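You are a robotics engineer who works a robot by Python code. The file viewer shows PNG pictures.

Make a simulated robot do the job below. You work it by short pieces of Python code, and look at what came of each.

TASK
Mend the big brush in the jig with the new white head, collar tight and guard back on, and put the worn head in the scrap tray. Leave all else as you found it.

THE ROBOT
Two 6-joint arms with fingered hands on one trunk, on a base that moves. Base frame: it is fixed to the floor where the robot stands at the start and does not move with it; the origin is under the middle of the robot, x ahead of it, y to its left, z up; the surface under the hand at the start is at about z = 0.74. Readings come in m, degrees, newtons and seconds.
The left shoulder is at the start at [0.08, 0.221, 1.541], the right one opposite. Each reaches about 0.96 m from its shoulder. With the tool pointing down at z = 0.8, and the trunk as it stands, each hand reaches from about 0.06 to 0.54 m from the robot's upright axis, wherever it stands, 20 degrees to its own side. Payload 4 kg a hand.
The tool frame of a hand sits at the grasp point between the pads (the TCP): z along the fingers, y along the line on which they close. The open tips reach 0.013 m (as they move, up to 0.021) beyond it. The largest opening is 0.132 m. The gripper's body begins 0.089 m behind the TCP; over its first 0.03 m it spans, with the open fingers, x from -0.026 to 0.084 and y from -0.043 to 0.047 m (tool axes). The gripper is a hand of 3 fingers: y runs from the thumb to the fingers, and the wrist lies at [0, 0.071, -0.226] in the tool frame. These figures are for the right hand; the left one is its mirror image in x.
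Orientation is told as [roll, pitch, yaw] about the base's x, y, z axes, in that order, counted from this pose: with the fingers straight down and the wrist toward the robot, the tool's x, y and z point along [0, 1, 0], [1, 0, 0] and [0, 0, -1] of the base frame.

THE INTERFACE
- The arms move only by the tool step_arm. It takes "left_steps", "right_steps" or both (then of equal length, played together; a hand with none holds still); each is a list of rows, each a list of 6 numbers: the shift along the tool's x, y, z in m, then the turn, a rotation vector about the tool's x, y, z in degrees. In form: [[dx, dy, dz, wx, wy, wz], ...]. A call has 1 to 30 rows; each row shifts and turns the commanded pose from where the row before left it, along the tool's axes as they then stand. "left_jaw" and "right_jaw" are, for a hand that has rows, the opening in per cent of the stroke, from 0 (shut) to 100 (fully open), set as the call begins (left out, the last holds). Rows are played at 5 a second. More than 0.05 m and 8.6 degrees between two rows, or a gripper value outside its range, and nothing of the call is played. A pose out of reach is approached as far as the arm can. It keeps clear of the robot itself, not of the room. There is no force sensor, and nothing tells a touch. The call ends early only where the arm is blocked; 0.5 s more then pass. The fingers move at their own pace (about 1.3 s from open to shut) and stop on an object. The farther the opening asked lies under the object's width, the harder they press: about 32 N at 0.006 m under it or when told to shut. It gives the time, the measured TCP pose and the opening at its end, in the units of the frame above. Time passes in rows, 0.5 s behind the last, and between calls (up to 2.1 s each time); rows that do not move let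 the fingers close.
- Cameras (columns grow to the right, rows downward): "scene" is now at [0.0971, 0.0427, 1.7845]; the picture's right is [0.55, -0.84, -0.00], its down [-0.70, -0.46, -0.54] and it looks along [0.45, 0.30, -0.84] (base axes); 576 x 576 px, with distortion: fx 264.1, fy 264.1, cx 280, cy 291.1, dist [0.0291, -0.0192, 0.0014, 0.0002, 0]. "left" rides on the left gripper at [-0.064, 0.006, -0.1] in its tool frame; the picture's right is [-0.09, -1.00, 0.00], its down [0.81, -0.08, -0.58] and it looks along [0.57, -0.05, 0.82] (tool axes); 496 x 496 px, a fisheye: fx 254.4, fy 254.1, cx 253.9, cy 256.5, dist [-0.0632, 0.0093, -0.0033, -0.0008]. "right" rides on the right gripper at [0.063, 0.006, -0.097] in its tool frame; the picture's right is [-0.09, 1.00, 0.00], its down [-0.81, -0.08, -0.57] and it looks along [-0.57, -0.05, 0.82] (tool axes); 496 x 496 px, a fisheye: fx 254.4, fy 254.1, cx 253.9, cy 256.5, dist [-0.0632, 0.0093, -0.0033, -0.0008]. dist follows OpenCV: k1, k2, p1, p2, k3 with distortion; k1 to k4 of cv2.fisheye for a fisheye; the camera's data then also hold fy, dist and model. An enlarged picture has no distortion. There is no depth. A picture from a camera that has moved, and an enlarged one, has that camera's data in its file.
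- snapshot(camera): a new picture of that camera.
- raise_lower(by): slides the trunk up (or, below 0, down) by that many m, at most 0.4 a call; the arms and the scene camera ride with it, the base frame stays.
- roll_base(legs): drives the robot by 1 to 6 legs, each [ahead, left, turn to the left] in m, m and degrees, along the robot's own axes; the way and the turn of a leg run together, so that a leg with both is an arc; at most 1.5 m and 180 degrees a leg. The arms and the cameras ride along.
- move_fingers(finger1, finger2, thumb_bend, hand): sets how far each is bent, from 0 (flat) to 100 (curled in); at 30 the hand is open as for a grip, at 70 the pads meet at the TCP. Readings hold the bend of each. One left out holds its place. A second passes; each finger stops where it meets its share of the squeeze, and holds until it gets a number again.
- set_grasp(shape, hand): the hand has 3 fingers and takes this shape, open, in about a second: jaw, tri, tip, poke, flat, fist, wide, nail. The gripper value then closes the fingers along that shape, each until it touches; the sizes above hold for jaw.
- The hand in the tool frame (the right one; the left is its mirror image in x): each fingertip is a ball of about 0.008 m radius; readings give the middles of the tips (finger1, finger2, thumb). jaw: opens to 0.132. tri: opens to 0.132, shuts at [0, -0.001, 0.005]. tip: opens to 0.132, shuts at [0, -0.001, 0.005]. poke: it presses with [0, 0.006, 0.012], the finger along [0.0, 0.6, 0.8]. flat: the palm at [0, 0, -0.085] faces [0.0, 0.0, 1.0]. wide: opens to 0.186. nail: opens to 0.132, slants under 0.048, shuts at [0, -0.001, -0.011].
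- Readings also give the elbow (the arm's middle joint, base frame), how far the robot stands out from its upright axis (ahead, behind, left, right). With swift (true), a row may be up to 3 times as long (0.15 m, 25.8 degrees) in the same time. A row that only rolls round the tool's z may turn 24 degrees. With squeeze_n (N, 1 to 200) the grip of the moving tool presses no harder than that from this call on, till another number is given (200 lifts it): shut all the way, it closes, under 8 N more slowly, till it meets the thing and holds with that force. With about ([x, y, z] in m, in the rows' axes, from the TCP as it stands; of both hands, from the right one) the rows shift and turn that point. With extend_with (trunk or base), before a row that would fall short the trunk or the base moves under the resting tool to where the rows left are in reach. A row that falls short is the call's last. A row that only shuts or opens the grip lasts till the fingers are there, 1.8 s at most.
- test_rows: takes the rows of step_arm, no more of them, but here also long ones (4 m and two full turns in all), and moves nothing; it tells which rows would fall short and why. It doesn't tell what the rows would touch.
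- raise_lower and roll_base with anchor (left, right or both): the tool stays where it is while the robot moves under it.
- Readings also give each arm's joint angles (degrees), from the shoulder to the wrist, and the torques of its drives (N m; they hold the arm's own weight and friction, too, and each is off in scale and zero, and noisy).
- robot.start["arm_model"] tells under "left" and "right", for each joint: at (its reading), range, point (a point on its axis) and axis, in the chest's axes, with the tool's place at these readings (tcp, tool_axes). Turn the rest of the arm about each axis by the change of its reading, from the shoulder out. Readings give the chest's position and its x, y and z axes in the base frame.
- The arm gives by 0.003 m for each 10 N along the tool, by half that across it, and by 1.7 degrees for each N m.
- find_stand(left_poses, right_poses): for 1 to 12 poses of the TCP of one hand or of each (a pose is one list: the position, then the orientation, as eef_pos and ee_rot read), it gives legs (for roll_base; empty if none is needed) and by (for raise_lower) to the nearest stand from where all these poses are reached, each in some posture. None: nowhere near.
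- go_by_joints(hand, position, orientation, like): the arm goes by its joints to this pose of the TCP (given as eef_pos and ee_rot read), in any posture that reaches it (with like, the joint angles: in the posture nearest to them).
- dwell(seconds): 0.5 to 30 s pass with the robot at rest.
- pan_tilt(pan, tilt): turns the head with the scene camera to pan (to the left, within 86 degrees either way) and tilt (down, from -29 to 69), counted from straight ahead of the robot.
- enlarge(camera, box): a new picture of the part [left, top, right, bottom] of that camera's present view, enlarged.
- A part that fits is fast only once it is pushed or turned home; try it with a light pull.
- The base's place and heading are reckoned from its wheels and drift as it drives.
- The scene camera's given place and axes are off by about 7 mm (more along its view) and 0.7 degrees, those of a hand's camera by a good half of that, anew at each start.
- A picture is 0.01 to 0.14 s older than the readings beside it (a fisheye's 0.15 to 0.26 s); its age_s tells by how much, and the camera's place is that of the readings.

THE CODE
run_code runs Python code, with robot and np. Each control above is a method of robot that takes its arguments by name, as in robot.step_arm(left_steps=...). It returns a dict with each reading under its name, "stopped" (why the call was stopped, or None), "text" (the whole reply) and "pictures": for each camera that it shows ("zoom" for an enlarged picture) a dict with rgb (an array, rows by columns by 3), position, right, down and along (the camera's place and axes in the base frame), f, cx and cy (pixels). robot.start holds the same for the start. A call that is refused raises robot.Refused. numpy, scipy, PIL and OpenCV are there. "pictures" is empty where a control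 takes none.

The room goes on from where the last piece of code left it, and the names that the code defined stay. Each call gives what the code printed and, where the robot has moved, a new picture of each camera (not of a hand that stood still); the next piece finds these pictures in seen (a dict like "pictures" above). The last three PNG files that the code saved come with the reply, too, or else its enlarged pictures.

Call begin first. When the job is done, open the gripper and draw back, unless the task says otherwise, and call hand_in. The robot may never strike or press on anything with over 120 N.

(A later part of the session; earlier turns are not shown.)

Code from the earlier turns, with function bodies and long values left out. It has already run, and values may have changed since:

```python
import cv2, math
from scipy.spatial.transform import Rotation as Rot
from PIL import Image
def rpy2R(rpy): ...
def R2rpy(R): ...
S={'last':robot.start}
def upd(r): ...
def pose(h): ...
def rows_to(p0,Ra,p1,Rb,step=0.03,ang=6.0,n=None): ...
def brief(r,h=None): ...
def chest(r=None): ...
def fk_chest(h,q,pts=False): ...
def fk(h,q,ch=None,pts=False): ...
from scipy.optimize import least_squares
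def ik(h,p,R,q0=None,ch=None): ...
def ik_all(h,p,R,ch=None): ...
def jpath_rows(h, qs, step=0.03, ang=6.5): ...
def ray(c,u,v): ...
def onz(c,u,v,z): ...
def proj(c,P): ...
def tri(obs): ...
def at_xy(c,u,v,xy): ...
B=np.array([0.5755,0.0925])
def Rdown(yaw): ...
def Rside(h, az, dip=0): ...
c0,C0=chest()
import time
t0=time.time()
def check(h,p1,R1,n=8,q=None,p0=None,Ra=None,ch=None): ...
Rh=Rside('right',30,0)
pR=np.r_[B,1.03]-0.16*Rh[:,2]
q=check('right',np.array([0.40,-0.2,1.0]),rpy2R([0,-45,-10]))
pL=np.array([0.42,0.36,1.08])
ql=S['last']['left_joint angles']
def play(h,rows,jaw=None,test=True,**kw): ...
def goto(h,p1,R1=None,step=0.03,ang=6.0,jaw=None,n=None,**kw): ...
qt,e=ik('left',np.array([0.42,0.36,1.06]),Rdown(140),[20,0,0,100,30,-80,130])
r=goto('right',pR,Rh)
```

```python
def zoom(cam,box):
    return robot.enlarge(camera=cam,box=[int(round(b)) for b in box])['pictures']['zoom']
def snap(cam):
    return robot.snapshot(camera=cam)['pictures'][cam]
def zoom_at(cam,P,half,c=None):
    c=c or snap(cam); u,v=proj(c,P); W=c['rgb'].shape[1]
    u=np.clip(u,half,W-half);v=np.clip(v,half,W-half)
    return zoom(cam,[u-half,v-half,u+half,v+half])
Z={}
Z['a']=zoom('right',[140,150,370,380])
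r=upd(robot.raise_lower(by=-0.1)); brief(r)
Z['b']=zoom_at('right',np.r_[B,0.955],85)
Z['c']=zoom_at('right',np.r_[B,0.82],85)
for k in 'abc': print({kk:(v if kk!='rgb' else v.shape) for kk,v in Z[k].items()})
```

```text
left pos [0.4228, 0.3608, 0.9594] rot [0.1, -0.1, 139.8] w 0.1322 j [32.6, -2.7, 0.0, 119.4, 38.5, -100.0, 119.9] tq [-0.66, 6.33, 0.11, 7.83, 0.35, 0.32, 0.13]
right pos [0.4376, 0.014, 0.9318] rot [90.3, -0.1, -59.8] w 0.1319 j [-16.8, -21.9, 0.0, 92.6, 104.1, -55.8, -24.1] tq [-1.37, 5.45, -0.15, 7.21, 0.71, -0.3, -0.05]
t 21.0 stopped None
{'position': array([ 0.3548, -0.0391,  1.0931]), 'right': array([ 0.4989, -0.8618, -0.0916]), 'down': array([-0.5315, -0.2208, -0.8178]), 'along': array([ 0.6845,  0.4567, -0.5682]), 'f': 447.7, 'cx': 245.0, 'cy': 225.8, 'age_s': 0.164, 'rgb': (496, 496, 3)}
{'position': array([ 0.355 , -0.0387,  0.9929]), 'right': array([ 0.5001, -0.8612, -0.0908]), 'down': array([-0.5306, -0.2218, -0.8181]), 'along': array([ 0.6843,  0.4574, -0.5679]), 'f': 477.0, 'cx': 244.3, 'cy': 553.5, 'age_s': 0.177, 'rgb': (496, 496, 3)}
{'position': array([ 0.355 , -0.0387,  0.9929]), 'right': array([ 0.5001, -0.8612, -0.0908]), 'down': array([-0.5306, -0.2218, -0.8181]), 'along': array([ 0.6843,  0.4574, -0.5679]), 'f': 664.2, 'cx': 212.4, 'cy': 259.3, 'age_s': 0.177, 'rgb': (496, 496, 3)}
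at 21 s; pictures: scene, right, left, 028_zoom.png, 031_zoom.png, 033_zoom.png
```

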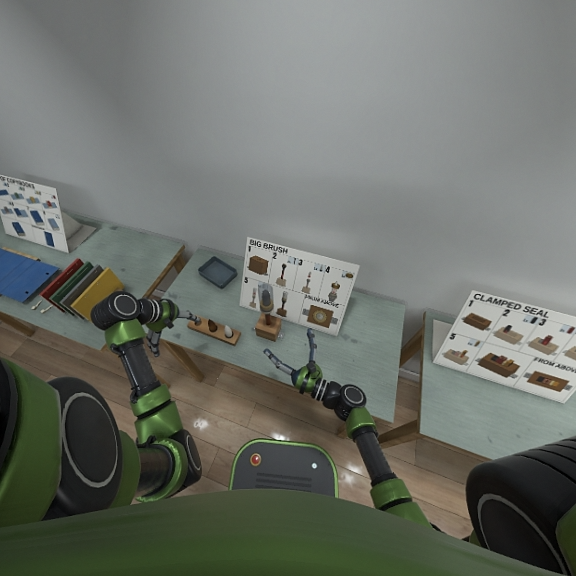

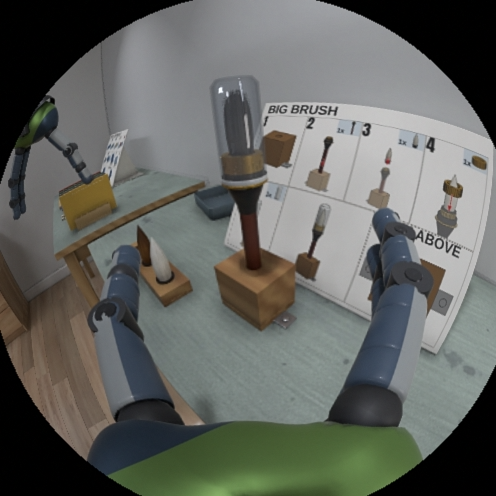

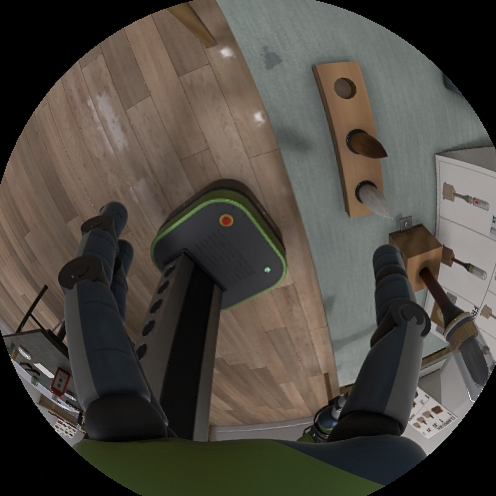

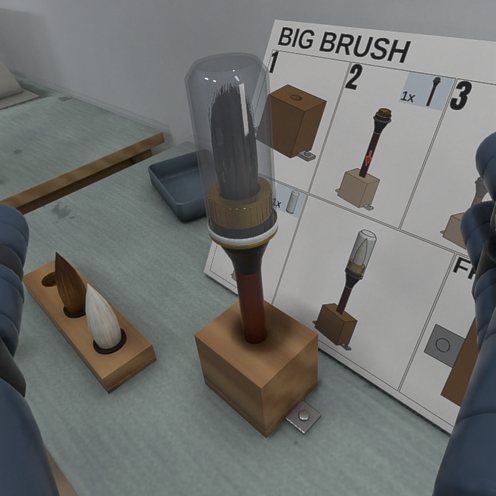

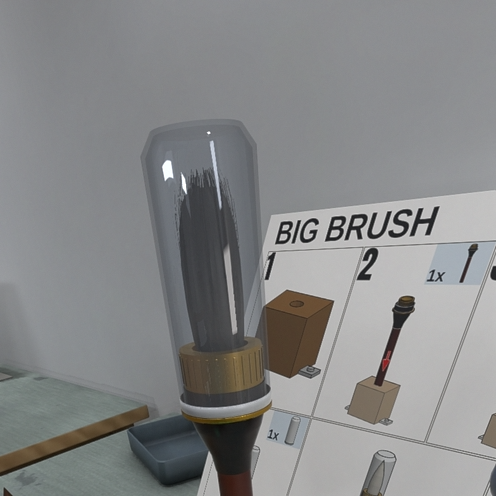

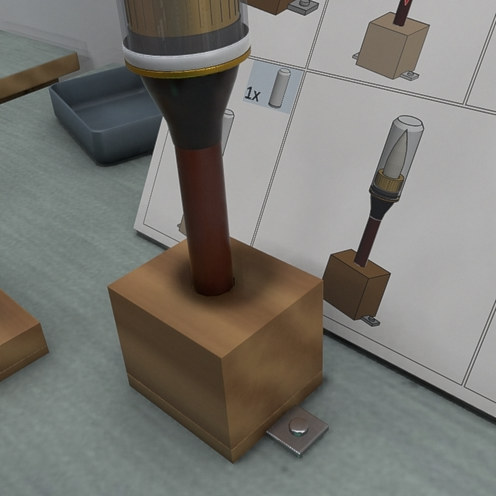

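```python
def warp_plane(c,O,ex,ey,xr,yr,res):
    xs=np.arange(xr[0],xr[1],res); ys=np.arange(yr[1],yr[0],-res)
    X,Y=np.meshgrid(xs,ys)
    P=np.array(O)+X[...,None]*np.array(ex)+Y[...,None]*np.array(ey)
    uv=proj(c,P.reshape(-1,3)).reshape(X.shape+(2,)).astype(np.float32)
    return cv2.remap(np.ascontiguousarray(c['rgb']),uv[...,0],uv[...,1],cv2.INTER_CUBIC)
def ticks(im,xr,yr,res,st=0.01,cross=True,yoff=0):
    im=im.copy();H,W=im.shape[:2]
    for k in range(int(np.ceil(yr[0]/st-1e-6)),int(np.floor(yr[1]/st+1e-6))+1):
        v=int(round((yr[1]-k*st)/res)); cv2.line(im,(0,v),(12,v),(255,255,0),1); cv2.line(im,(W-12,v),(W,v),(255,255,0),1)
        cv2.putText(im,'%d'%round(k*st*1000),(14,v+4),cv2.FONT_HERSHEY_SIMPLEX,0.38,(255,255,0),1,cv2.LINE_AA)
    for k in range(int(np.ceil(xr[0]/st-1e-6)),int(np.floor(xr[1]/st+1e-6))+1):
        u=int(round((k*st-xr[0])/res)); cv2.line(im,(u,0),(u,10),(255,255,0),1); cv2.line(im,(u,H-10),(u,H),(255,255,0),1)
        cv2.putText(im,'%d'%round(k*st*1000),(u-8,H-14),cv2.FONT_HERSHEY_SIMPLEX,0.35,(255,255,0),1,cv2.LINE_AA)
    if cross:
        u=int(round(-xr[0]/res))
        for v in range(0,H,8): cv2.line(im,(u,v),(u,v+2),(0,255,0),1)
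    return im
def sideview(c,xy,zr,hw=0.04,res=0.00025,gain=1.0):
    d=np.array(xy[:2])-np.array(c['position'])[:2]; d/=np.linalg.norm(d)
    ex=np.array([d[1],-d[0],0])
    im=warp_plane(c,np.r_[xy[:2],0],ex,[0,0,1],(-hw,hw),zr,res)
    if gain!=1: im=np.clip(255*(im/255.)**(1/gain),0,255).astype(np.uint8)
    return ticks(im,(-hw,hw),zr,res),ex
def topview(c,xy,z,hw=0.04,res=0.0002,gain=1.0):
    # up in picture = +x base, right = -y base
    im=warp_plane(c,np.r_[xy[:2],z],[0,-1,0],[1,0,0],(-hw,hw),(-hw,hw),res)
    if gain!=1: im=np.clip(255*(im/255.)**(1/gain),0,255).astype(np.uint8)
    im=ticks(im,(-hw,hw),(-hw,hw),res); H=im.shape[0]
    for u in range(0,H,8): cv2.line(im,(u,H//2),(u+2,H//2),(0,255,0),1)
    return im
def save(name,*ims):
    H=max(i.shape[0] for i in ims)
    Image.fromarray(np.hstack([np.pad(i,((0,H-i.shape[0]),(0,4),(0,0))) for i in ims])).save(name+'.png')
Z['s']=zoom_at('scene',np.r_[B,0.92],40)
Z['l']=zoom_at('left',np.r_[B,0.9],80)
ims=[]
for k in 'abcsl':
    im,ex=sideview(Z[k],B,(0.79,1.04),res=0.0003,gain=1.4); ims.append(im); print(k,ex,Z[k]['position'])
save('m1',*ims)
```

```text
a [ 0.5121 -0.8589  0.    ] [ 0.3548 -0.0391  1.0931]
b [ 0.5113 -0.8594  0.    ] [ 0.355  -0.0387  0.9929]
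c [ 0.5113 -0.8594  0.    ] [ 0.355  -0.0387  0.9929]
s [ 0.1792 -0.9838  0.    ] [0.1082 0.0074 1.6877]
l [-0.9418 -0.3361  0.    ] [0.461  0.4134 1.0592]
at 21 s; pictures: m1.png
```

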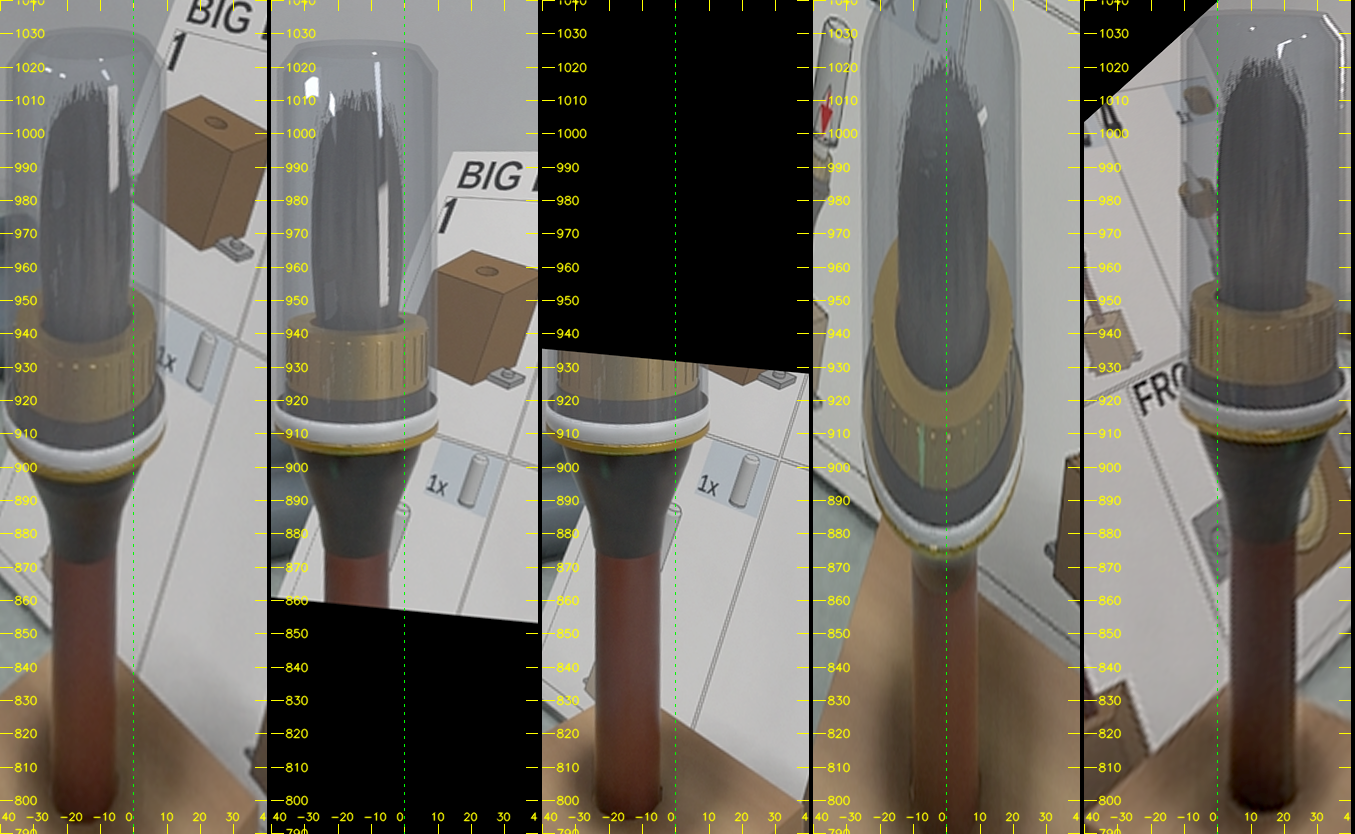

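```python
B=np.array([0.5586,0.0991])
VIEWS={'left':[],'right':[]}
def grab(h):
    r=robot.dwell(seconds=0.5); upd(r)
    c=snap(h); c=dict(c); c['tp'],c['tR']=pose(h); VIEWS[h].append(c); return c
grab('left'); grab('right')
plan=[([0.50,0.32,1.00],[0,0,140]),([0.53,0.27,0.96],[0,0,110]),([0.55,0.27,0.94],[0,0,80]),([0.57,0.30,0.98],[10,-10,100]),([0.57,0.30,1.0],[-10,10,140]),([0.56,0.26,0.97],[0,0,165])]
q=S['last']['left_joint angles']
for p,o in plan:
    q,e=ik('left',np.array(p),rpy2R(o),q); print(p,o,np.round(q),round(e,3))
```

```text
[0.5, 0.32, 1.0] [0, 0, 140] [ 22.   7.   0. 115.  35. -99. 131.] 0.0
[0.53, 0.27, 0.96] [0, 0, 110] [  15.   12.    0.  102.   42. -105.  109.] 0.0
[0.55, 0.27, 0.94] [0, 0, 80] [  14.   17.    0.   90.   42. -115.   84.] 0.073
[0.57, 0.3, 0.98] [10, -10, 100] [  13.   26.    0.   85.   34. -115.  106.] 0.04
[0.57, 0.3, 1.0] [-10, 10, 140] [ 17.   7.   0. 112.  35. -81. 127.] 0.0
[0.56, 0.26, 0.97] [0, 0, 165] [  8.   9.   0. 108.  15. -79. 159.] 0.0
at 22 s; pictures: scene
```

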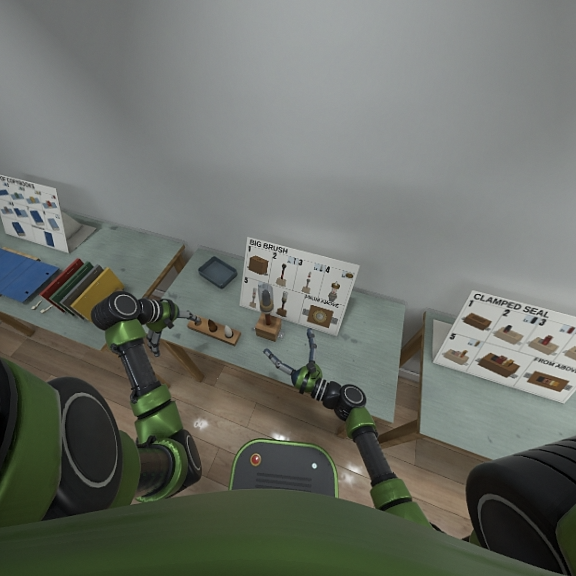

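```python
plan=[([0.50,0.32,1.00],[0,0,140]),([0.53,0.28,0.96],[0,0,110]),([0.55,0.28,0.92],[0,0,92]),([0.57,0.30,0.98],[-10,-10,105]),([0.57,0.30,1.0],[-10,10,140]),([0.56,0.26,0.97],[0,0,165]),([0.53,0.27,0.92],[0,0,160]),([0.53,0.265,0.91],[0,0,125])]
for p,o in plan:
    try:
        r=goto('left',p,rpy2R(o)); grab('left'); brief(r,'left')
    except RuntimeError as e: print('skip',p,o)
save('m2',*[v['rgb'] for v in VIEWS['left'][1:4]])
save('m3',*[v['rgb'] for v in VIEWS['left'][4:7]])
```

```text
left pos [0.5004, 0.317, 1.0004] rot [0.1, -0.1, 139.8] w 0.1322 j [21.3, 6.9, 0.0, 115.8, 34.8, -98.9, 131.6] tq [-0.01, 9.57, 0.1, 7.98, 0.47, 0.21, 0.1]
t 23.8 stopped None
left pos [0.5286, 0.2801, 0.9584] rot [-0.3, 0.4, 110.4] w 0.1322 j [16.9, 11.4, 0.0, 102.5, 42.2, -105.7, 108.2] tq [-0.47, 10.55, 0.01, 7.78, 0.6, 0.21, 0.07]
t 26.0 stopped None
left pos [0.5505, 0.2807, 0.9207] rot [0.1, -0.1, 92.0] w 0.1322 j [15.6, 16.7, 0.0, 88.8, 41.7, -110.5, 89.7] tq [-0.82, 13.01, 0.01, 7.94, 0.45, -0.12, 0.07]
t 27.8 stopped None
left pos [0.5713, 0.3036, 0.98] rot [-10.0, -10.2, 105.1] w 0.1322 j [12.8, 14.8, 0.0, 102.4, 30.7, -104.8, 99.2] tq [-0.75, 11.61, 0.17, 8.14, 0.24, 0.3, 0.13]
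t 29.6 stopped None
left pos [0.5694, 0.2984, 0.9996] rot [-9.7, 9.9, 139.7] w 0.1322 j [17.2, 6.7, 0.0, 112.5, 35.4, -81.6, 126.8] tq [-0.05, 9.32, 0.05, 8.34, 0.37, 0.55, 0.11]
t 32.1 stopped None
left pos [0.5582, 0.2626, 0.97] rot [0.0, 0.0, 165.3] w 0.1322 j [8.0, 8.1, 0.0, 108.7, 14.5, -79.3, 159.4] tq [-0.65, 10.75, 0.13, 8.09, 0.12, 0.33, 0.12]
t 34.1 stopped None
left pos [0.5315, 0.2677, 0.9201] rot [0.0, -0.1, 160.0] w 0.1322 j [10.5, 2.6, 0.0, 106.9, 19.8, -74.5, 150.2] tq [-0.01, 8.24, -0.1, 8.78, 0.32, 0.4, 0.06]
t 35.6 stopped None
left pos [0.5305, 0.2653, 0.9093] rot [-0.4, -0.3, 124.8] w 0.1322 j [13.9, 6.8, 0.0, 100.1, 36.6, -90.0, 116.5] tq [-0.2, 10.45, 0.08, 8.24, 0.55, 0.13, 0.06]
t 37.8 stopped None
at 38 s; pictures: scene, left, m2.png, m3.png
```

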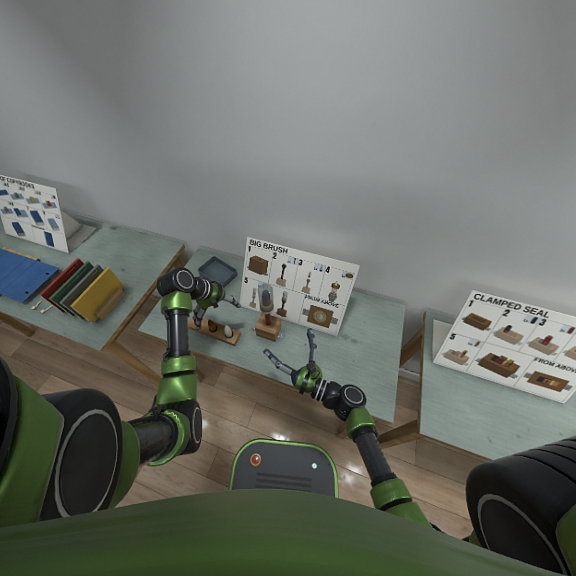

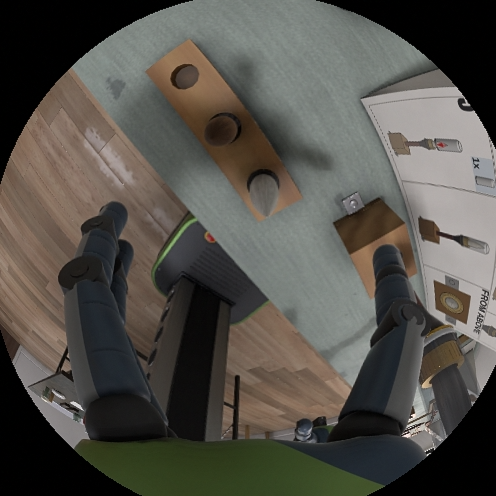

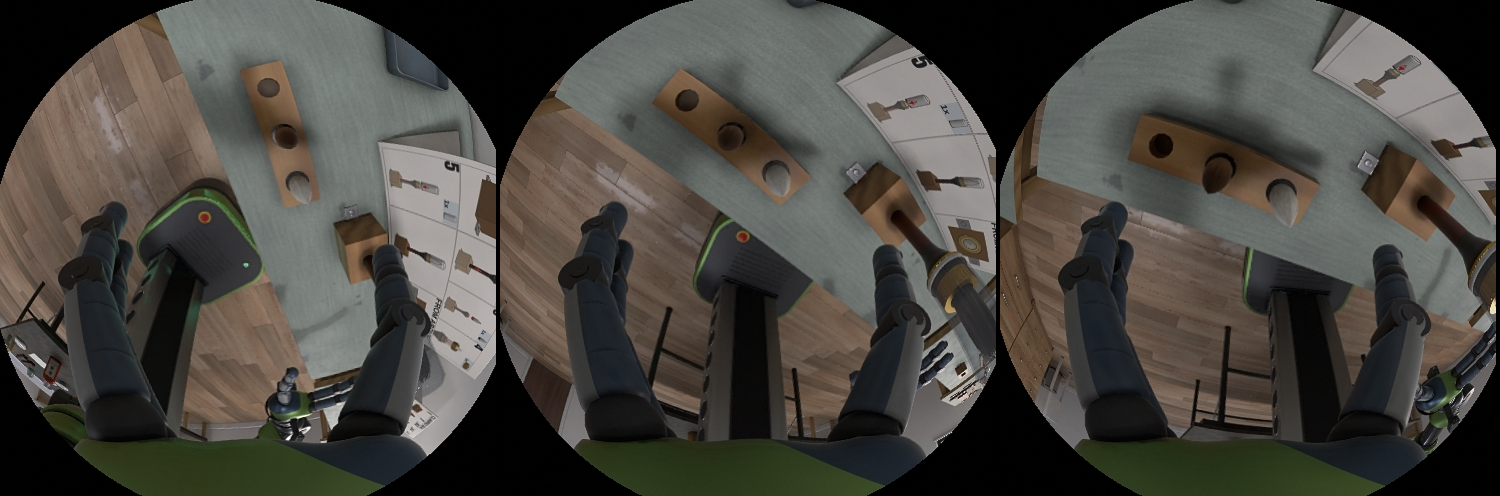

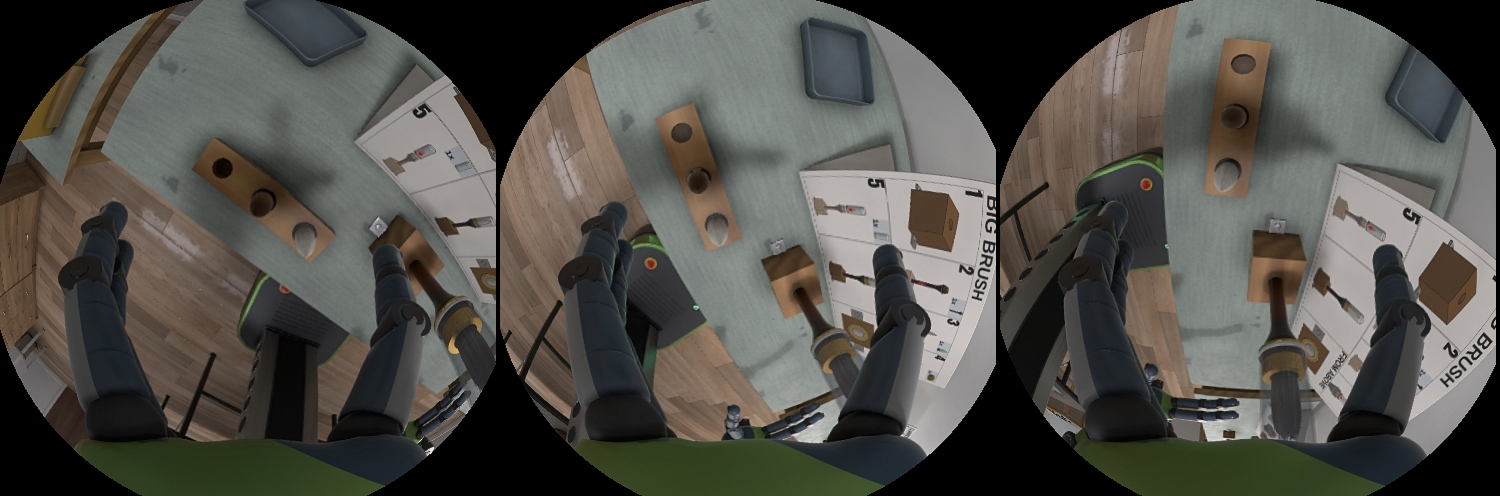

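```python
CMD={h:list(pose(h)) for h in ('left','right')}
LOG={'left':[],'right':[]}
def apply_rows(h,rows):
    p,R=CMD[h]
    for r_ in rows:
        p=p+R@np.array(r_[:3]); R=R@Rot.from_rotvec(np.radians(r_[3:])).as_matrix()
    CMD[h]=[p,R]
def play(h,rows,jaw=None,test=True,log=True,**kw):
    r=None
    for i in range(0,len(rows),30):
        part=rows[i:i+30]
        if test and np.any(part):
            t=robot.test_rows(**{h+'_steps':part})['text']
            if 'every row' not in t: print('NOT PLAYED:',t); raise RuntimeError('unreachable')
        a={h+'_steps':part}
        if jaw is not None and i==0: a[h+'_jaw']=jaw
        a.update(kw)
        r=upd(robot.step_arm(**a)); apply_rows(h,part)
        if r['stopped'] or 'out of reach' in r['text'] or 'blocked' in r['text']:
            print(r['text']); raise RuntimeError('stopped')
    if log: LOG[h].append((CMD[h][0].copy(),CMD[h][1].copy(),*pose(h)))
    return r
def goto(h,p1,R1=None,step=0.03,ang=6.0,jaw=None,n=None,**kw):
    p0,Ra=CMD[h]
    if R1 is None: R1=Ra
    return play(h,rows_to(p0,Ra,np.array(p1,float),R1,step,ang,n),jaw,**kw)
def err(h):
    p,R=pose(h); return np.round((p-CMD[h][0])*1000,1), np.round(np.degrees(Rot.from_matrix(R@CMD[h][1].T).as_rotvec()),2)
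def grab(h):
    r=robot.dwell(seconds=0.5); upd(r)
    c=snap(h); c=dict(c); c['tp'],c['tR']=pose(h); c['cp'],c['cR']=CMD[h][0].copy(),CMD[h][1].copy(); VIEWS[h].append(c); return c
r=goto('left',[0.53,0.33,0.98],Rdown(140)); grab('left'); print(err('left'))
def Rroll(R,a): return R@Rot.from_euler('z',a,degrees=True).as_matrix()
for az,dip,roll,dist,z in [(10,0,0,0.15,0.93),(15,15,25,0.15,0.93),(45,15,0,0.15,0.94),(45,0,-25,0.14,0.90),(30,0,0,0.12,0.87),(20,0,0,0.17,0.86),(30,0,0,0.10,0.855)]:
    R=Rroll(Rside('right',az,dip),roll); a=np.radians(az)
    p=np.r_[B-dist*np.array([np.cos(a),np.sin(a)]),z]
    try:
        r=goto('right',p,R); grab('right'); print(az,dip,roll,err('right'),r['right_joint angles'],r['chest position'])
    except RuntimeError as e: print('skip',az)
```

```text
(array([-2.3, -1.9, -2.2]), array([-0.42, -0.04,  0.1 ]))
NOT PLAYED: right hand would fall short: row 4 (row 4: joint 4 at its end (1 is at the shoulder); short by 0.015 m and 4.0 degrees; another posture of the arm reaches the last pose; with extend_with the robot looks for a place from which the rows are in reach)
right fingertips at the last pose, as now bent (base frame): [[0.428, 0.001, 0.941], [0.428, 0.001, 0.917], [0.4, 0.147, 0.93]]
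skip 10
NOT PLAYED: right hand would fall short: row 6 (row 6: joint 4 at its end (1 is at the shoulder); short by 0.006 m and 3.0 degrees; another posture of the arm reaches the last pose; with extend_with the robot looks for a place from which the rows are in reach)
right fingertips at the last pose, as now bent (base frame): [[0.431, -0.01, 0.908], [0.423, -0.002, 0.887], [0.407, 0.128, 0.959]]
skip 15
45 15 0 (array([ 0.7, -0.7,  0.2]), array([-0.07, -0.07,  0.1 ])) [-1.8, -16.3, 0.0, 100.5, 79.1, -83.2, 5.0] [0.0012, 0.0004, 1.442]
45 0 -25 (array([-1. ,  0.7,  0.7]), array([0.01, 0.13, 0.36])) [-3.3, -13.5, 0.0, 86.4, 77.7, -75.5, -33.6] [0.0012, 0.0004, 1.442]
30 0 0 (array([-0.1,  0. ,  0.1]), array([-0.1 ,  0.17,  0.4 ])) [-21.6, -13.7, 0.0, 75.1, 112.6, -54.5, -35.8] [0.0011, 0.0005, 1.442]
20 0 0 (array([ 0.4, -1.9,  0.4]), array([ 0.03, -0.09,  0.2 ])) [-41.5, -20.1, 0.0, 77.6, 147.8, -37.0, -63.4] [0.0027, 0.0003, 1.4426]
30 0 0 (array([-1.5,  0.7,  0.7]), array([0.16, 0.32, 0.3 ])) [-22.4, -9.5, 0.0, 68.5, 115.1, -55.1, -38.8] [0.0025, 0.0004, 1.4426]
at 49 s; pictures: scene, right, left
```

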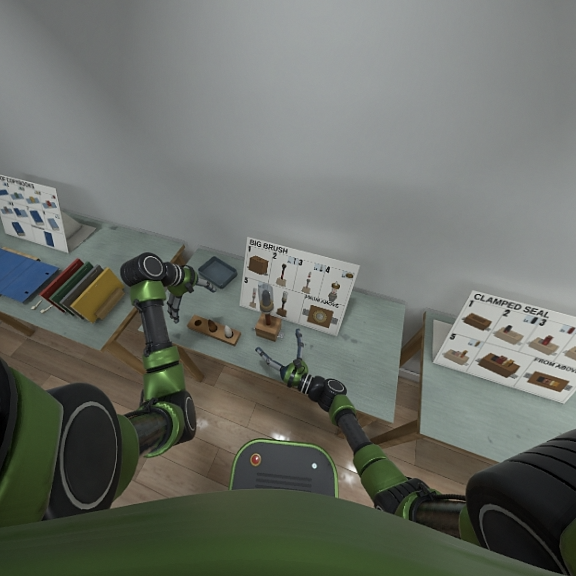

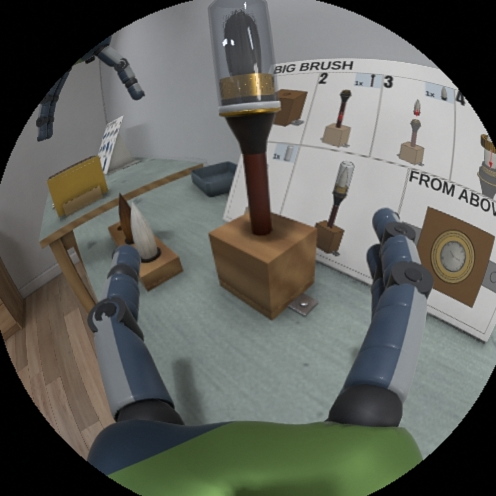

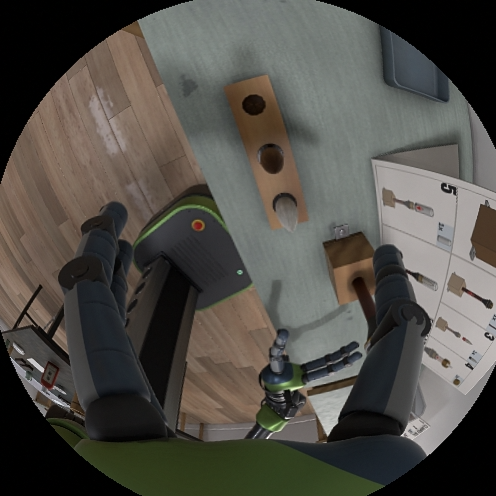

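```python
def handmask(h):
    m=np.zeros((496,496),np.uint8); cv2.circle(m,(254,256),245,255,-1)
    if h=='left':
        polys=[[(95,195),(135,195),(140,330),(175,430),(70,460),(52,270)],[(365,240),(410,240),(440,320),(420,440),(320,440),(370,330)],[(0,428),(496,428),(496,496),(0,496)]]
    else:
        polys=[[(105,240),(145,240),(145,330),(190,425),(95,440),(80,310)],[(365,200),(415,205),(440,280),(412,430),(322,425),(360,320)],[(0,412),(496,412),(496,496),(0,496)]]
    for p in polys: cv2.fillPoly(m,[np.array(p,np.int32)],0)
    return m
def camdirs(c,uv):
    x=(uv[:,0]-c['cx'])/c['f'];y=(uv[:,1]-c['cy'])/c['fy'];td=np.hypot(x,y)+1e-12;th=td.copy();k=c['dist']
    for _ in range(15):
        th-=(th*(1+k[0]*th**2+k[1]*th**4+k[2]*th**6+k[3]*th**8)-td)/(1+3*k[0]*th**2+5*k[1]*th**4+7*k[2]*th**6+9*k[3]*th**8)
    return np.c_[x/td*np.sin(th),y/td*np.sin(th),np.cos(th)]
def camR(c): return np.c_[c['right'],c['down'],c['along']]
sift=cv2.SIFT_create(contrastThreshold=0.012,enable_precise_upscale=True) if 'enable_precise_upscale' in (cv2.SIFT_create.__doc__ or '') else cv2.SIFT_create(contrastThreshold=0.012)
print(cv2.__version__,'enable_precise_upscale' in (cv2.SIFT_create.__doc__ or ''))
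def feats(c,h):
    if 'kp' not in c:
        g=cv2.cvtColor(c['rgb'],cv2.COLOR_RGB2GRAY)
        kp,de=sift.detectAndCompute(g,handmask(h)); c['kp']=np.array([k.pt for k in kp]); c['de']=de; c['dirs']=camdirs(c,c['kp'])
def build(V):
    bf=cv2.BFMatcher(); M=[]
    for i in range(len(V)):
        for j in range(i+1,len(V)):
            a,b=V[i][1],V[j][1]
            ms=[m for m,n in bf.knnMatch(a['de'],b['de'],k=2) if m.distance<0.72*n.distance]
            if not ms: continue
            ia=np.array([m.queryIdx for m in ms]);ib=np.array([m.trainIdx for m in ms])
            da=a['dirs'][ia]@camR(a).T; db=b['dirs'][ib]@camR(b).T; t=b['position']-a['position']
            if np.linalg.norm(t)<0.02: continue
            t/=np.linalg.norm(t)
            e=np.einsum('ij,ij->i',np.cross(t,da),db)/np.sqrt(np.sum(np.cross(t,da)**2,1)+np.sum(np.cross(t,db)**2,1))
            ok=np.abs(e)<0.03
            if ok.sum()>=6: M.append((i,j,ia[ok],ib[ok]))
    return M
def calib(V,M):
    n=len(V)
    def cams(x):
        out=[]
        for k,(h,c) in enumerate(V):
            g=x[0:6] if h=='left' else x[6:12]; v=x[12+6*k:18+6*k]
            R=camR(c); Rv=Rot.from_rotvec(v[3:]).as_matrix()
            pos=c['position']+R@g[:3]; pos=c['tp']+v[:3]+Rv@(pos-c['tp'])
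            out.append((pos,Rv@R@Rot.from_rotvec(g[3:]).as_matrix()))
        return out
    def res(x,raw=False):
        C=cams(x);E=[]
        for i,j,ia,ib in M:
            da=V[i][1]['dirs'][ia]@C[i][1].T; db=V[j][1]['dirs'][ib]@C[j][1].T; t=C[j][0]-C[i][0]; t=t/np.linalg.norm(t)
            ca=np.cross(t,da);cb=np.cross(t,db)
            E.append(np.einsum('ij,ij->i',ca,db)/np.sqrt(np.sum(ca**2,1)+np.sum(cb**2,1))*254/0.35)
        E=np.concatenate(E)
        if raw: return E*0.35
        E=np.sign(E)*np.sqrt(np.log1p(E**2/2)*2)*0.6
        pr=np.r_[np.tile([1/0.003]*3+[1/np.radians(0.35)]*3,2),np.tile([1/0.001]*3+[1/np.radians(0.13)]*3,n)]
        return np.r_[E,x*pr]
    s=least_squares(res,np.zeros(12+6*n),x_scale=0.001,max_nfev=40)
    cov=np.linalg.inv(s.jac.T@s.jac)
    print('median px before/after',np.median(np.abs(res(s.x*0,True))),np.median(np.abs(res(s.x,True))))
    return s.x,np.sqrt(np.diag(cov)),cams(s.x)
V=[(h,c) for h in VIEWS for c in VIEWS[h]]
for h,c in V: feats(c,h)
M=build(V); print(len(M),sum(len(m[2]) for m in M),[(i,j,len(a)) for i,j,a,b in M if V[i][0]!=V[j][0]])
x,sd,CC=calib(V,M)
for o,h in ((0,'left'),(6,'right')): print(h,x[o:o+3]*1000,sd[o:o+3]*1000,np.degrees(x[o+3:o+6]),np.degrees(sd[o+3:o+6]))
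print(np.round(x[12:].reshape(-1,6)*[1000,1000,1000,57.3,57.3,57.3],2))
```

```text
4.12.0 True
106 6440 [(0, 11, 7), (0, 12, 10), (0, 13, 6), (0, 15, 6), (1, 10, 14), (1, 11, 13), (1, 12, 18), (1, 13, 13), (1, 14, 11), (1, 15, 11), (2, 11, 6), (2, 13, 9), (2, 15, 6), (3, 11, 13), (4, 11, 14), (4, 13, 7), (5, 10, 24), (5, 11, 37), (5, 12, 18), (5, 13, 20), (5, 14, 11), (5, 15, 17), (6, 10, 13), (6, 11, 23), (6, 12, 14), (6, 13, 18), (6, 14, 7), (6, 15, 11), (7, 10, 11), (7, 11, 17), (7, 12, 15), (7, 13, 12), (7, 14, 6), (7, 15, 9), (8, 10, 8), (8, 11, 11), (8, 12, 9), (8, 13, 15), (8, 14, 11), (8, 15, 9), (9, 10, 13), (9, 11, 15), (9, 12, 11), (9, 13, 12), (9, 14, 11), (9, 15, 8)]
median px before/after 0.505100896995543 0.1665138410577341
left [ 0.3536 -3.5844  1.1097] [0.8344 1.1918 1.3229] [-0.0419  0.2712 -0.4139] [0.0972 0.1213 0.1332]
right [ 0.9655 -2.5313 -9.8501] [1.2418 1.4898 1.5815] [-0.1898 -0.0182 -0.1986] [0.115  0.131  0.1378]
[[ 0.75 -0.33 -0.85 -0.02 -0.03  0.01]
 [ 1.66 -0.29 -0.12  0.08  0.03 -0.02]
 [-0.03  0.54 -0.18  0.01 -0.02  0.04]
 [ 1.1   1.1  -0.15  0.01  0.06  0.22]
 [-0.92 -0.03  0.26 -0.05  0.04  0.12]
 [-0.24 -0.68 -0.11  0.03  0.02  0.02]
 [ 0.11 -0.68  0.06 -0.03 -0.06 -0.03]
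 [-0.49  0.73  0.08  0.01  0.02 -0.04]
 [-0.41 -0.03  0.39 -0.01 -0.02  0.03]
 [-0.09 -0.09  0.1   0.02 -0.03 -0.27]
 [ 0.05 -0.92 -0.03 -0.02  0.06  0.09]
 [-0.28  0.22 -1.   -0.06 -0.01 -0.03]
 [-0.36  0.92  0.93  0.02 -0.01 -0.11]
 [ 0.05  0.63  0.13 -0.01 -0.01 -0.02]
 [-0.96 -0.72 -0.14  0.01 -0.08 -0.01]
 [ 0.04 -0.35  0.63  0.03  0.01  0.11]]
at 49 s; pictures: none, as the robot has not moved
```

```python
CAL={'left':x[0:6].copy(),'right':x[6:12].copy()}
def fix(c,h):
    c=dict(c)
    if c.get('fixed'): return c
    g=CAL[h]; R=camR(c); c['position']=np.array(c['position'])+R@g[:3]; R=R@Rot.from_rotvec(g[3:]).as_matrix()
    c['right'],c['down'],c['along']=R.T; c['fixed']=True; return c
BAV=[]
for (h,c),(p,R) in zip(V,CC):
    d=dict(c); d['position']=p; d['right'],d['down'],d['along']=R.T; d['fixed']=True; BAV.append(d)
def circ3(im,c,P,r,n=(0,0,1),col=(0,255,0),sc=1):
    n=np.array(n,float);n/=np.linalg.norm(n);a=np.cross(n,[1,0.1,0.2]);a/=np.linalg.norm(a);b=np.cross(n,a)
    t=np.linspace(0,2*np.pi,60)
    uv=(proj(c,np.array(P)+r*(np.outer(np.cos(t),a)+np.outer(np.sin(t),b)))+0.5)*sc-0.5
    for u,v in uv: cv2.circle(im,(int(round(u)),int(round(v))),0,col,1)
ims=[]
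for h in ('left','right'):
    c=snap(h); cf=fix(c,h); p,R=pose(h); im=cv2.resize(c['rgb'],None,fx=3,fy=3,interpolation=cv2.INTER_CUBIC)
    im=np.clip(255*(im/255.)**0.7,0,255).astype(np.uint8)
    for t in S['last'][h+'_fingertips']:
        P=p+R@np.array(t)
        circ3(im,c,P,0.008,P-c['position'],(255,0,0),3); circ3(im,cf,P,0.008,P-cf['position'],(0,255,0),3)
    ims.append(np.hstack([im[540:900,240:500],im[540:900,1040:1300]]))
save('m1',*ims)
ims=[sideview(BAV[k],B,(0.79,1.04),res=0.0003,gain=1.4)[0] for k in (0,6,10,11,15)]
save('m2',*ims)
```

```text
at 49 s; pictures: m1.png, m2.png
```

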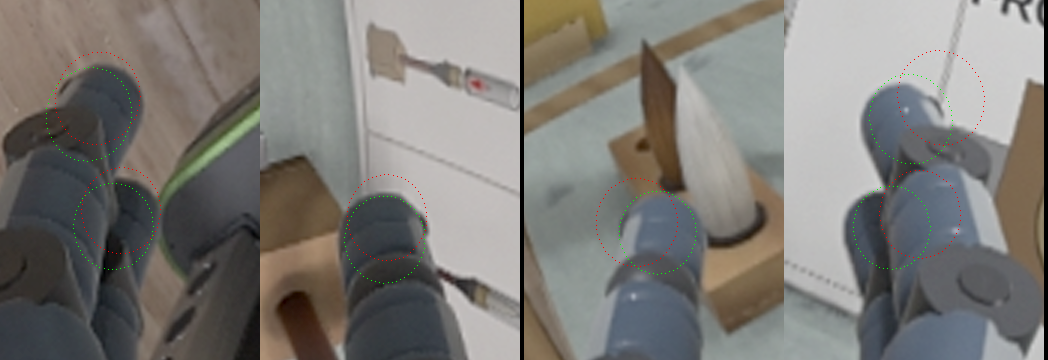

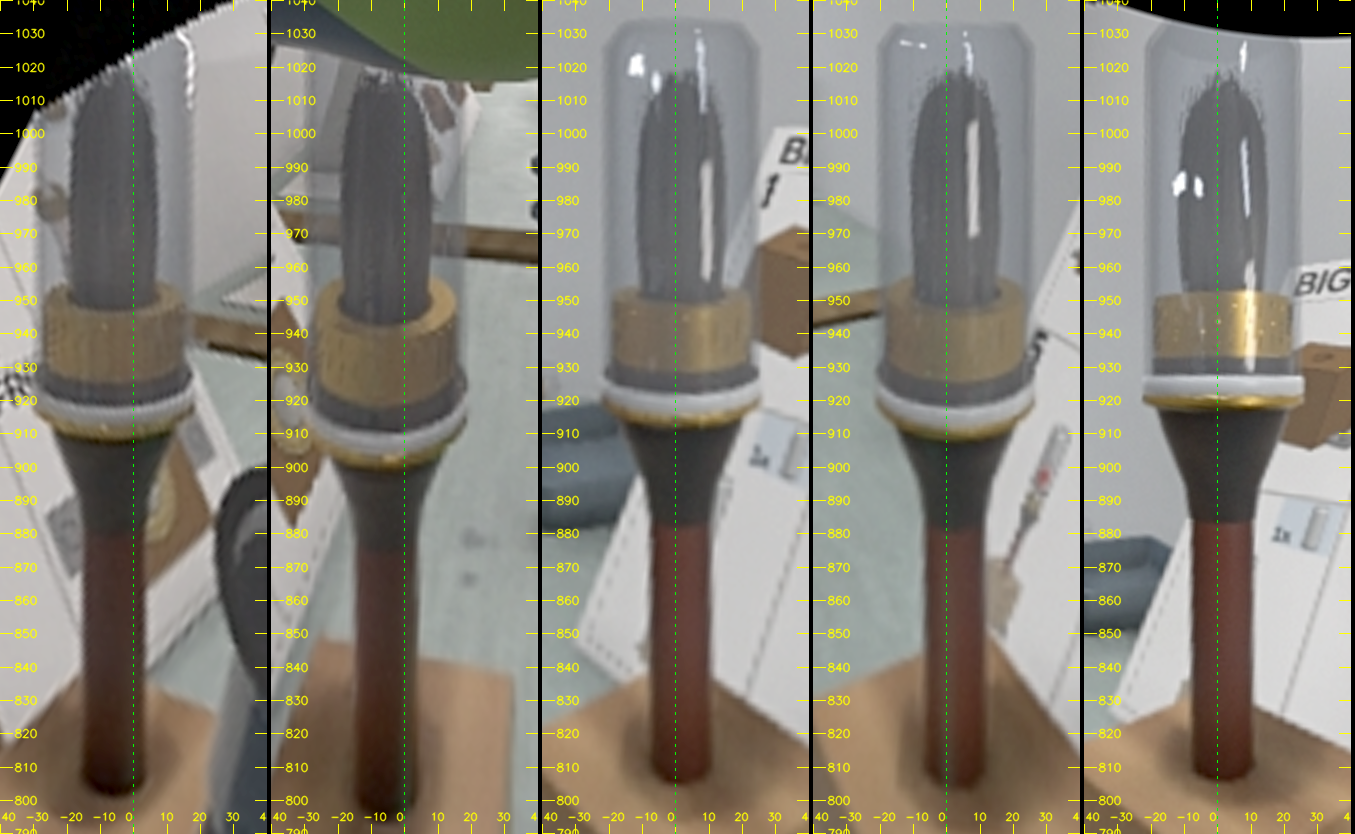

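```python
def solve_axis(xy,obs):
    A=[];b=[]
    for c,s in obs:
        d=np.array(xy[:2])-c['position'][:2]; d/=np.linalg.norm(d); A.append([d[1],-d[0]]); b.append(s/1000)
    A=np.array(A);b=np.array(b); dx=np.linalg.lstsq(A,b,rcond=None)[0]; print('res mm',(A@dx-b)*1000)
    return np.array(xy[:2])+dx
B=solve_axis(B,[(BAV[0],-5.8),(BAV[6],-5.2),(BAV[10],1.8),(BAV[11],2.7),(BAV[15],1.5)]); print(B)
Wh,e=tri([(BAV[0],389,218),(BAV[8],267,217),(BAV[15],133,200),(BAV[9],291,231)]); print(Wh,e)
ims=[sideview(BAV[k],Wh,(0.73,0.87),res=0.00025,hw=0.03,gain=1.4)[0] for k in (0,3,10,13,14,15)]
save('m1',*ims)
im=warp_plane(BAV[5],[0,0,0.743],[0,-1,0],[1,0,0],(-0.55,0.0),(0.42,0.95),0.0007)
save('m2',ticks(im,(-0.55,0.0),(0.42,0.95),0.0007,st=0.05,cross=False))
```

```text
res mm [ 0.1313 -0.1231 -0.1046  0.118  -0.0457]
[0.564  0.1008]
[0.5256 0.2494 0.8399] [0.002420469450759163, 0.0008714770857373818, 0.0025794015982969058, 0.0011024720532126224]
at 49 s; pictures: m1.png, m2.png
```

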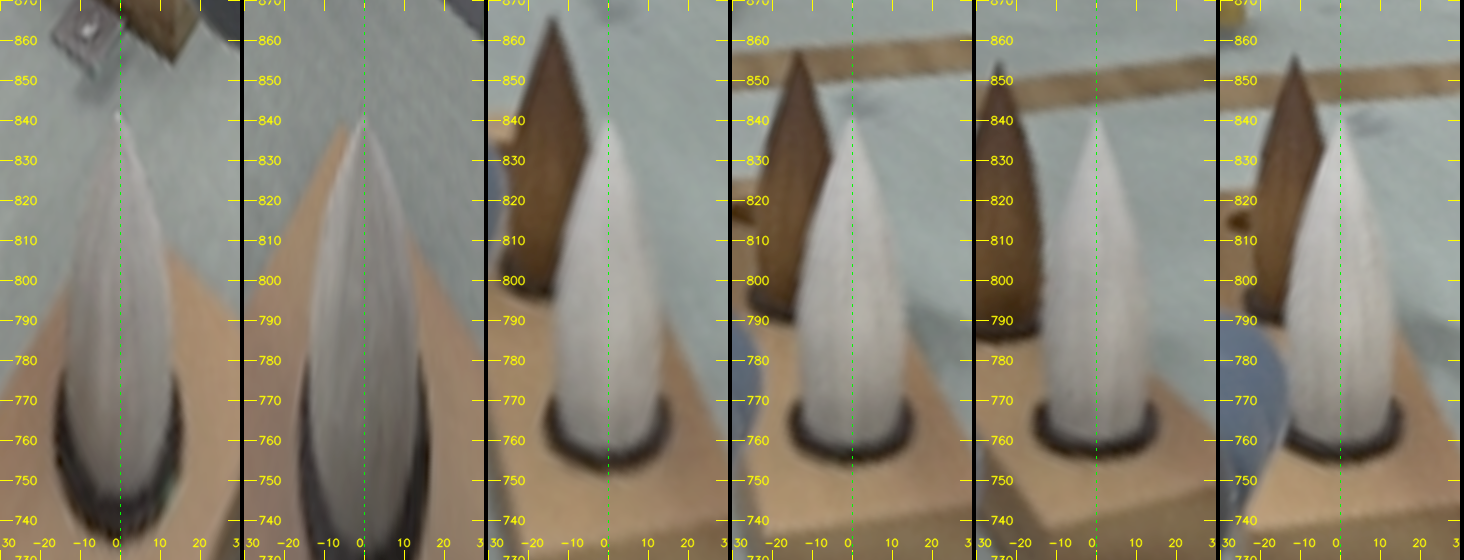

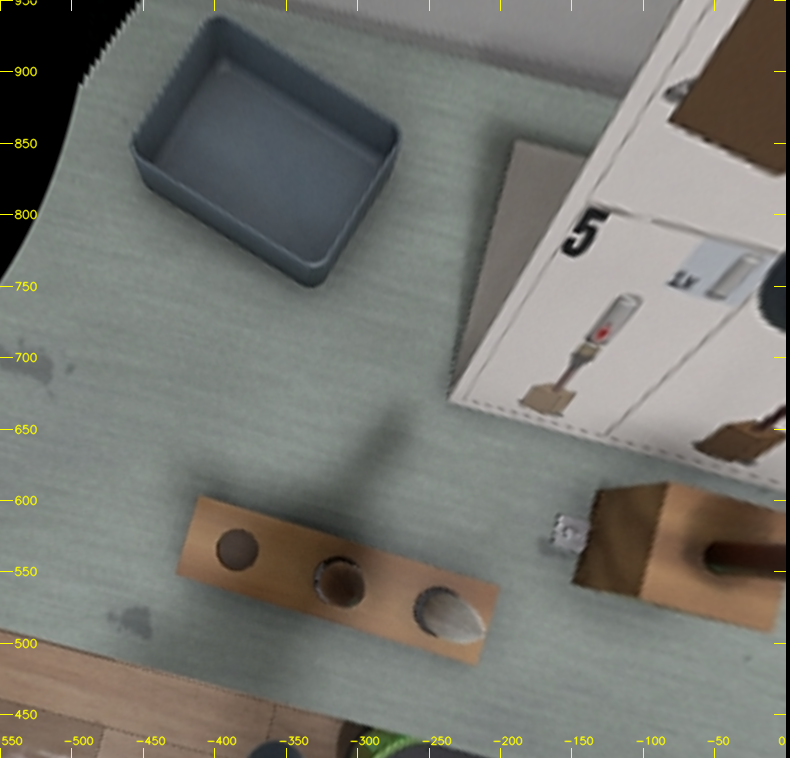

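```python
Wh=Wh[:2].copy()
r=play('right',[[0]*6]*5,jaw=15); print(r['right_grip_width'],r['right_fingertips'],r['right_bend'])
r=play('left',[[0]*6]*5,jaw=31); print(r['left_grip_width'],r['left_fingertips'],r['left_bend'])
a=zoom('right',[130,130,400,400]); b=zoom('left',[130,130,400,400]); 
r=goto('left',[0.52,0.27,0.92],Rdown(120)); print(err('left'))
c=zoom_at('right',CMD['left'][0]+[0,0,0.03],70)
save('m1',a['rgb'],b['rgb'],c['rgb'])
# table height from the jig's and the card's corners
print(tri([(BAV[15],273,319),(BAV[10],262,331)]))
print(tri([(BAV[9],372,160),(BAV[8],361,98),(BAV[3],1314-1000,71),(BAV[5],800-500,171),(BAV[6],1338-1000,164)]))
```

```text
0.0201 [[0.0125, 0.0183, 0.0055], [-0.0127, 0.0183, 0.0056], [0.0001, -0.0188, 0.0044]] [64.0, 64.0, 64.0]
0.0398 [[-0.0121, 0.0287, 0.0049], [0.0123, 0.0274, 0.0056], [-0.0008, -0.0294, 0.004]] [58.0, 58.0, 58.0]
(array([-0.7,  0.5,  0.7]), array([ 0.01, -0.22,  0.3 ]))
(array([0.5118, 0.0645, 0.7533]), [0.0002964829663209574, 0.0002964829663208242])
(array([0.6674, 0.2382, 0.7539]), [0.0011404115385003034, 0.0016104085990344564, 0.0014810293557248908, 0.0019067662787892365, 0.000223647356542041])
at 57 s; pictures: scene, right, left, m1.png
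```

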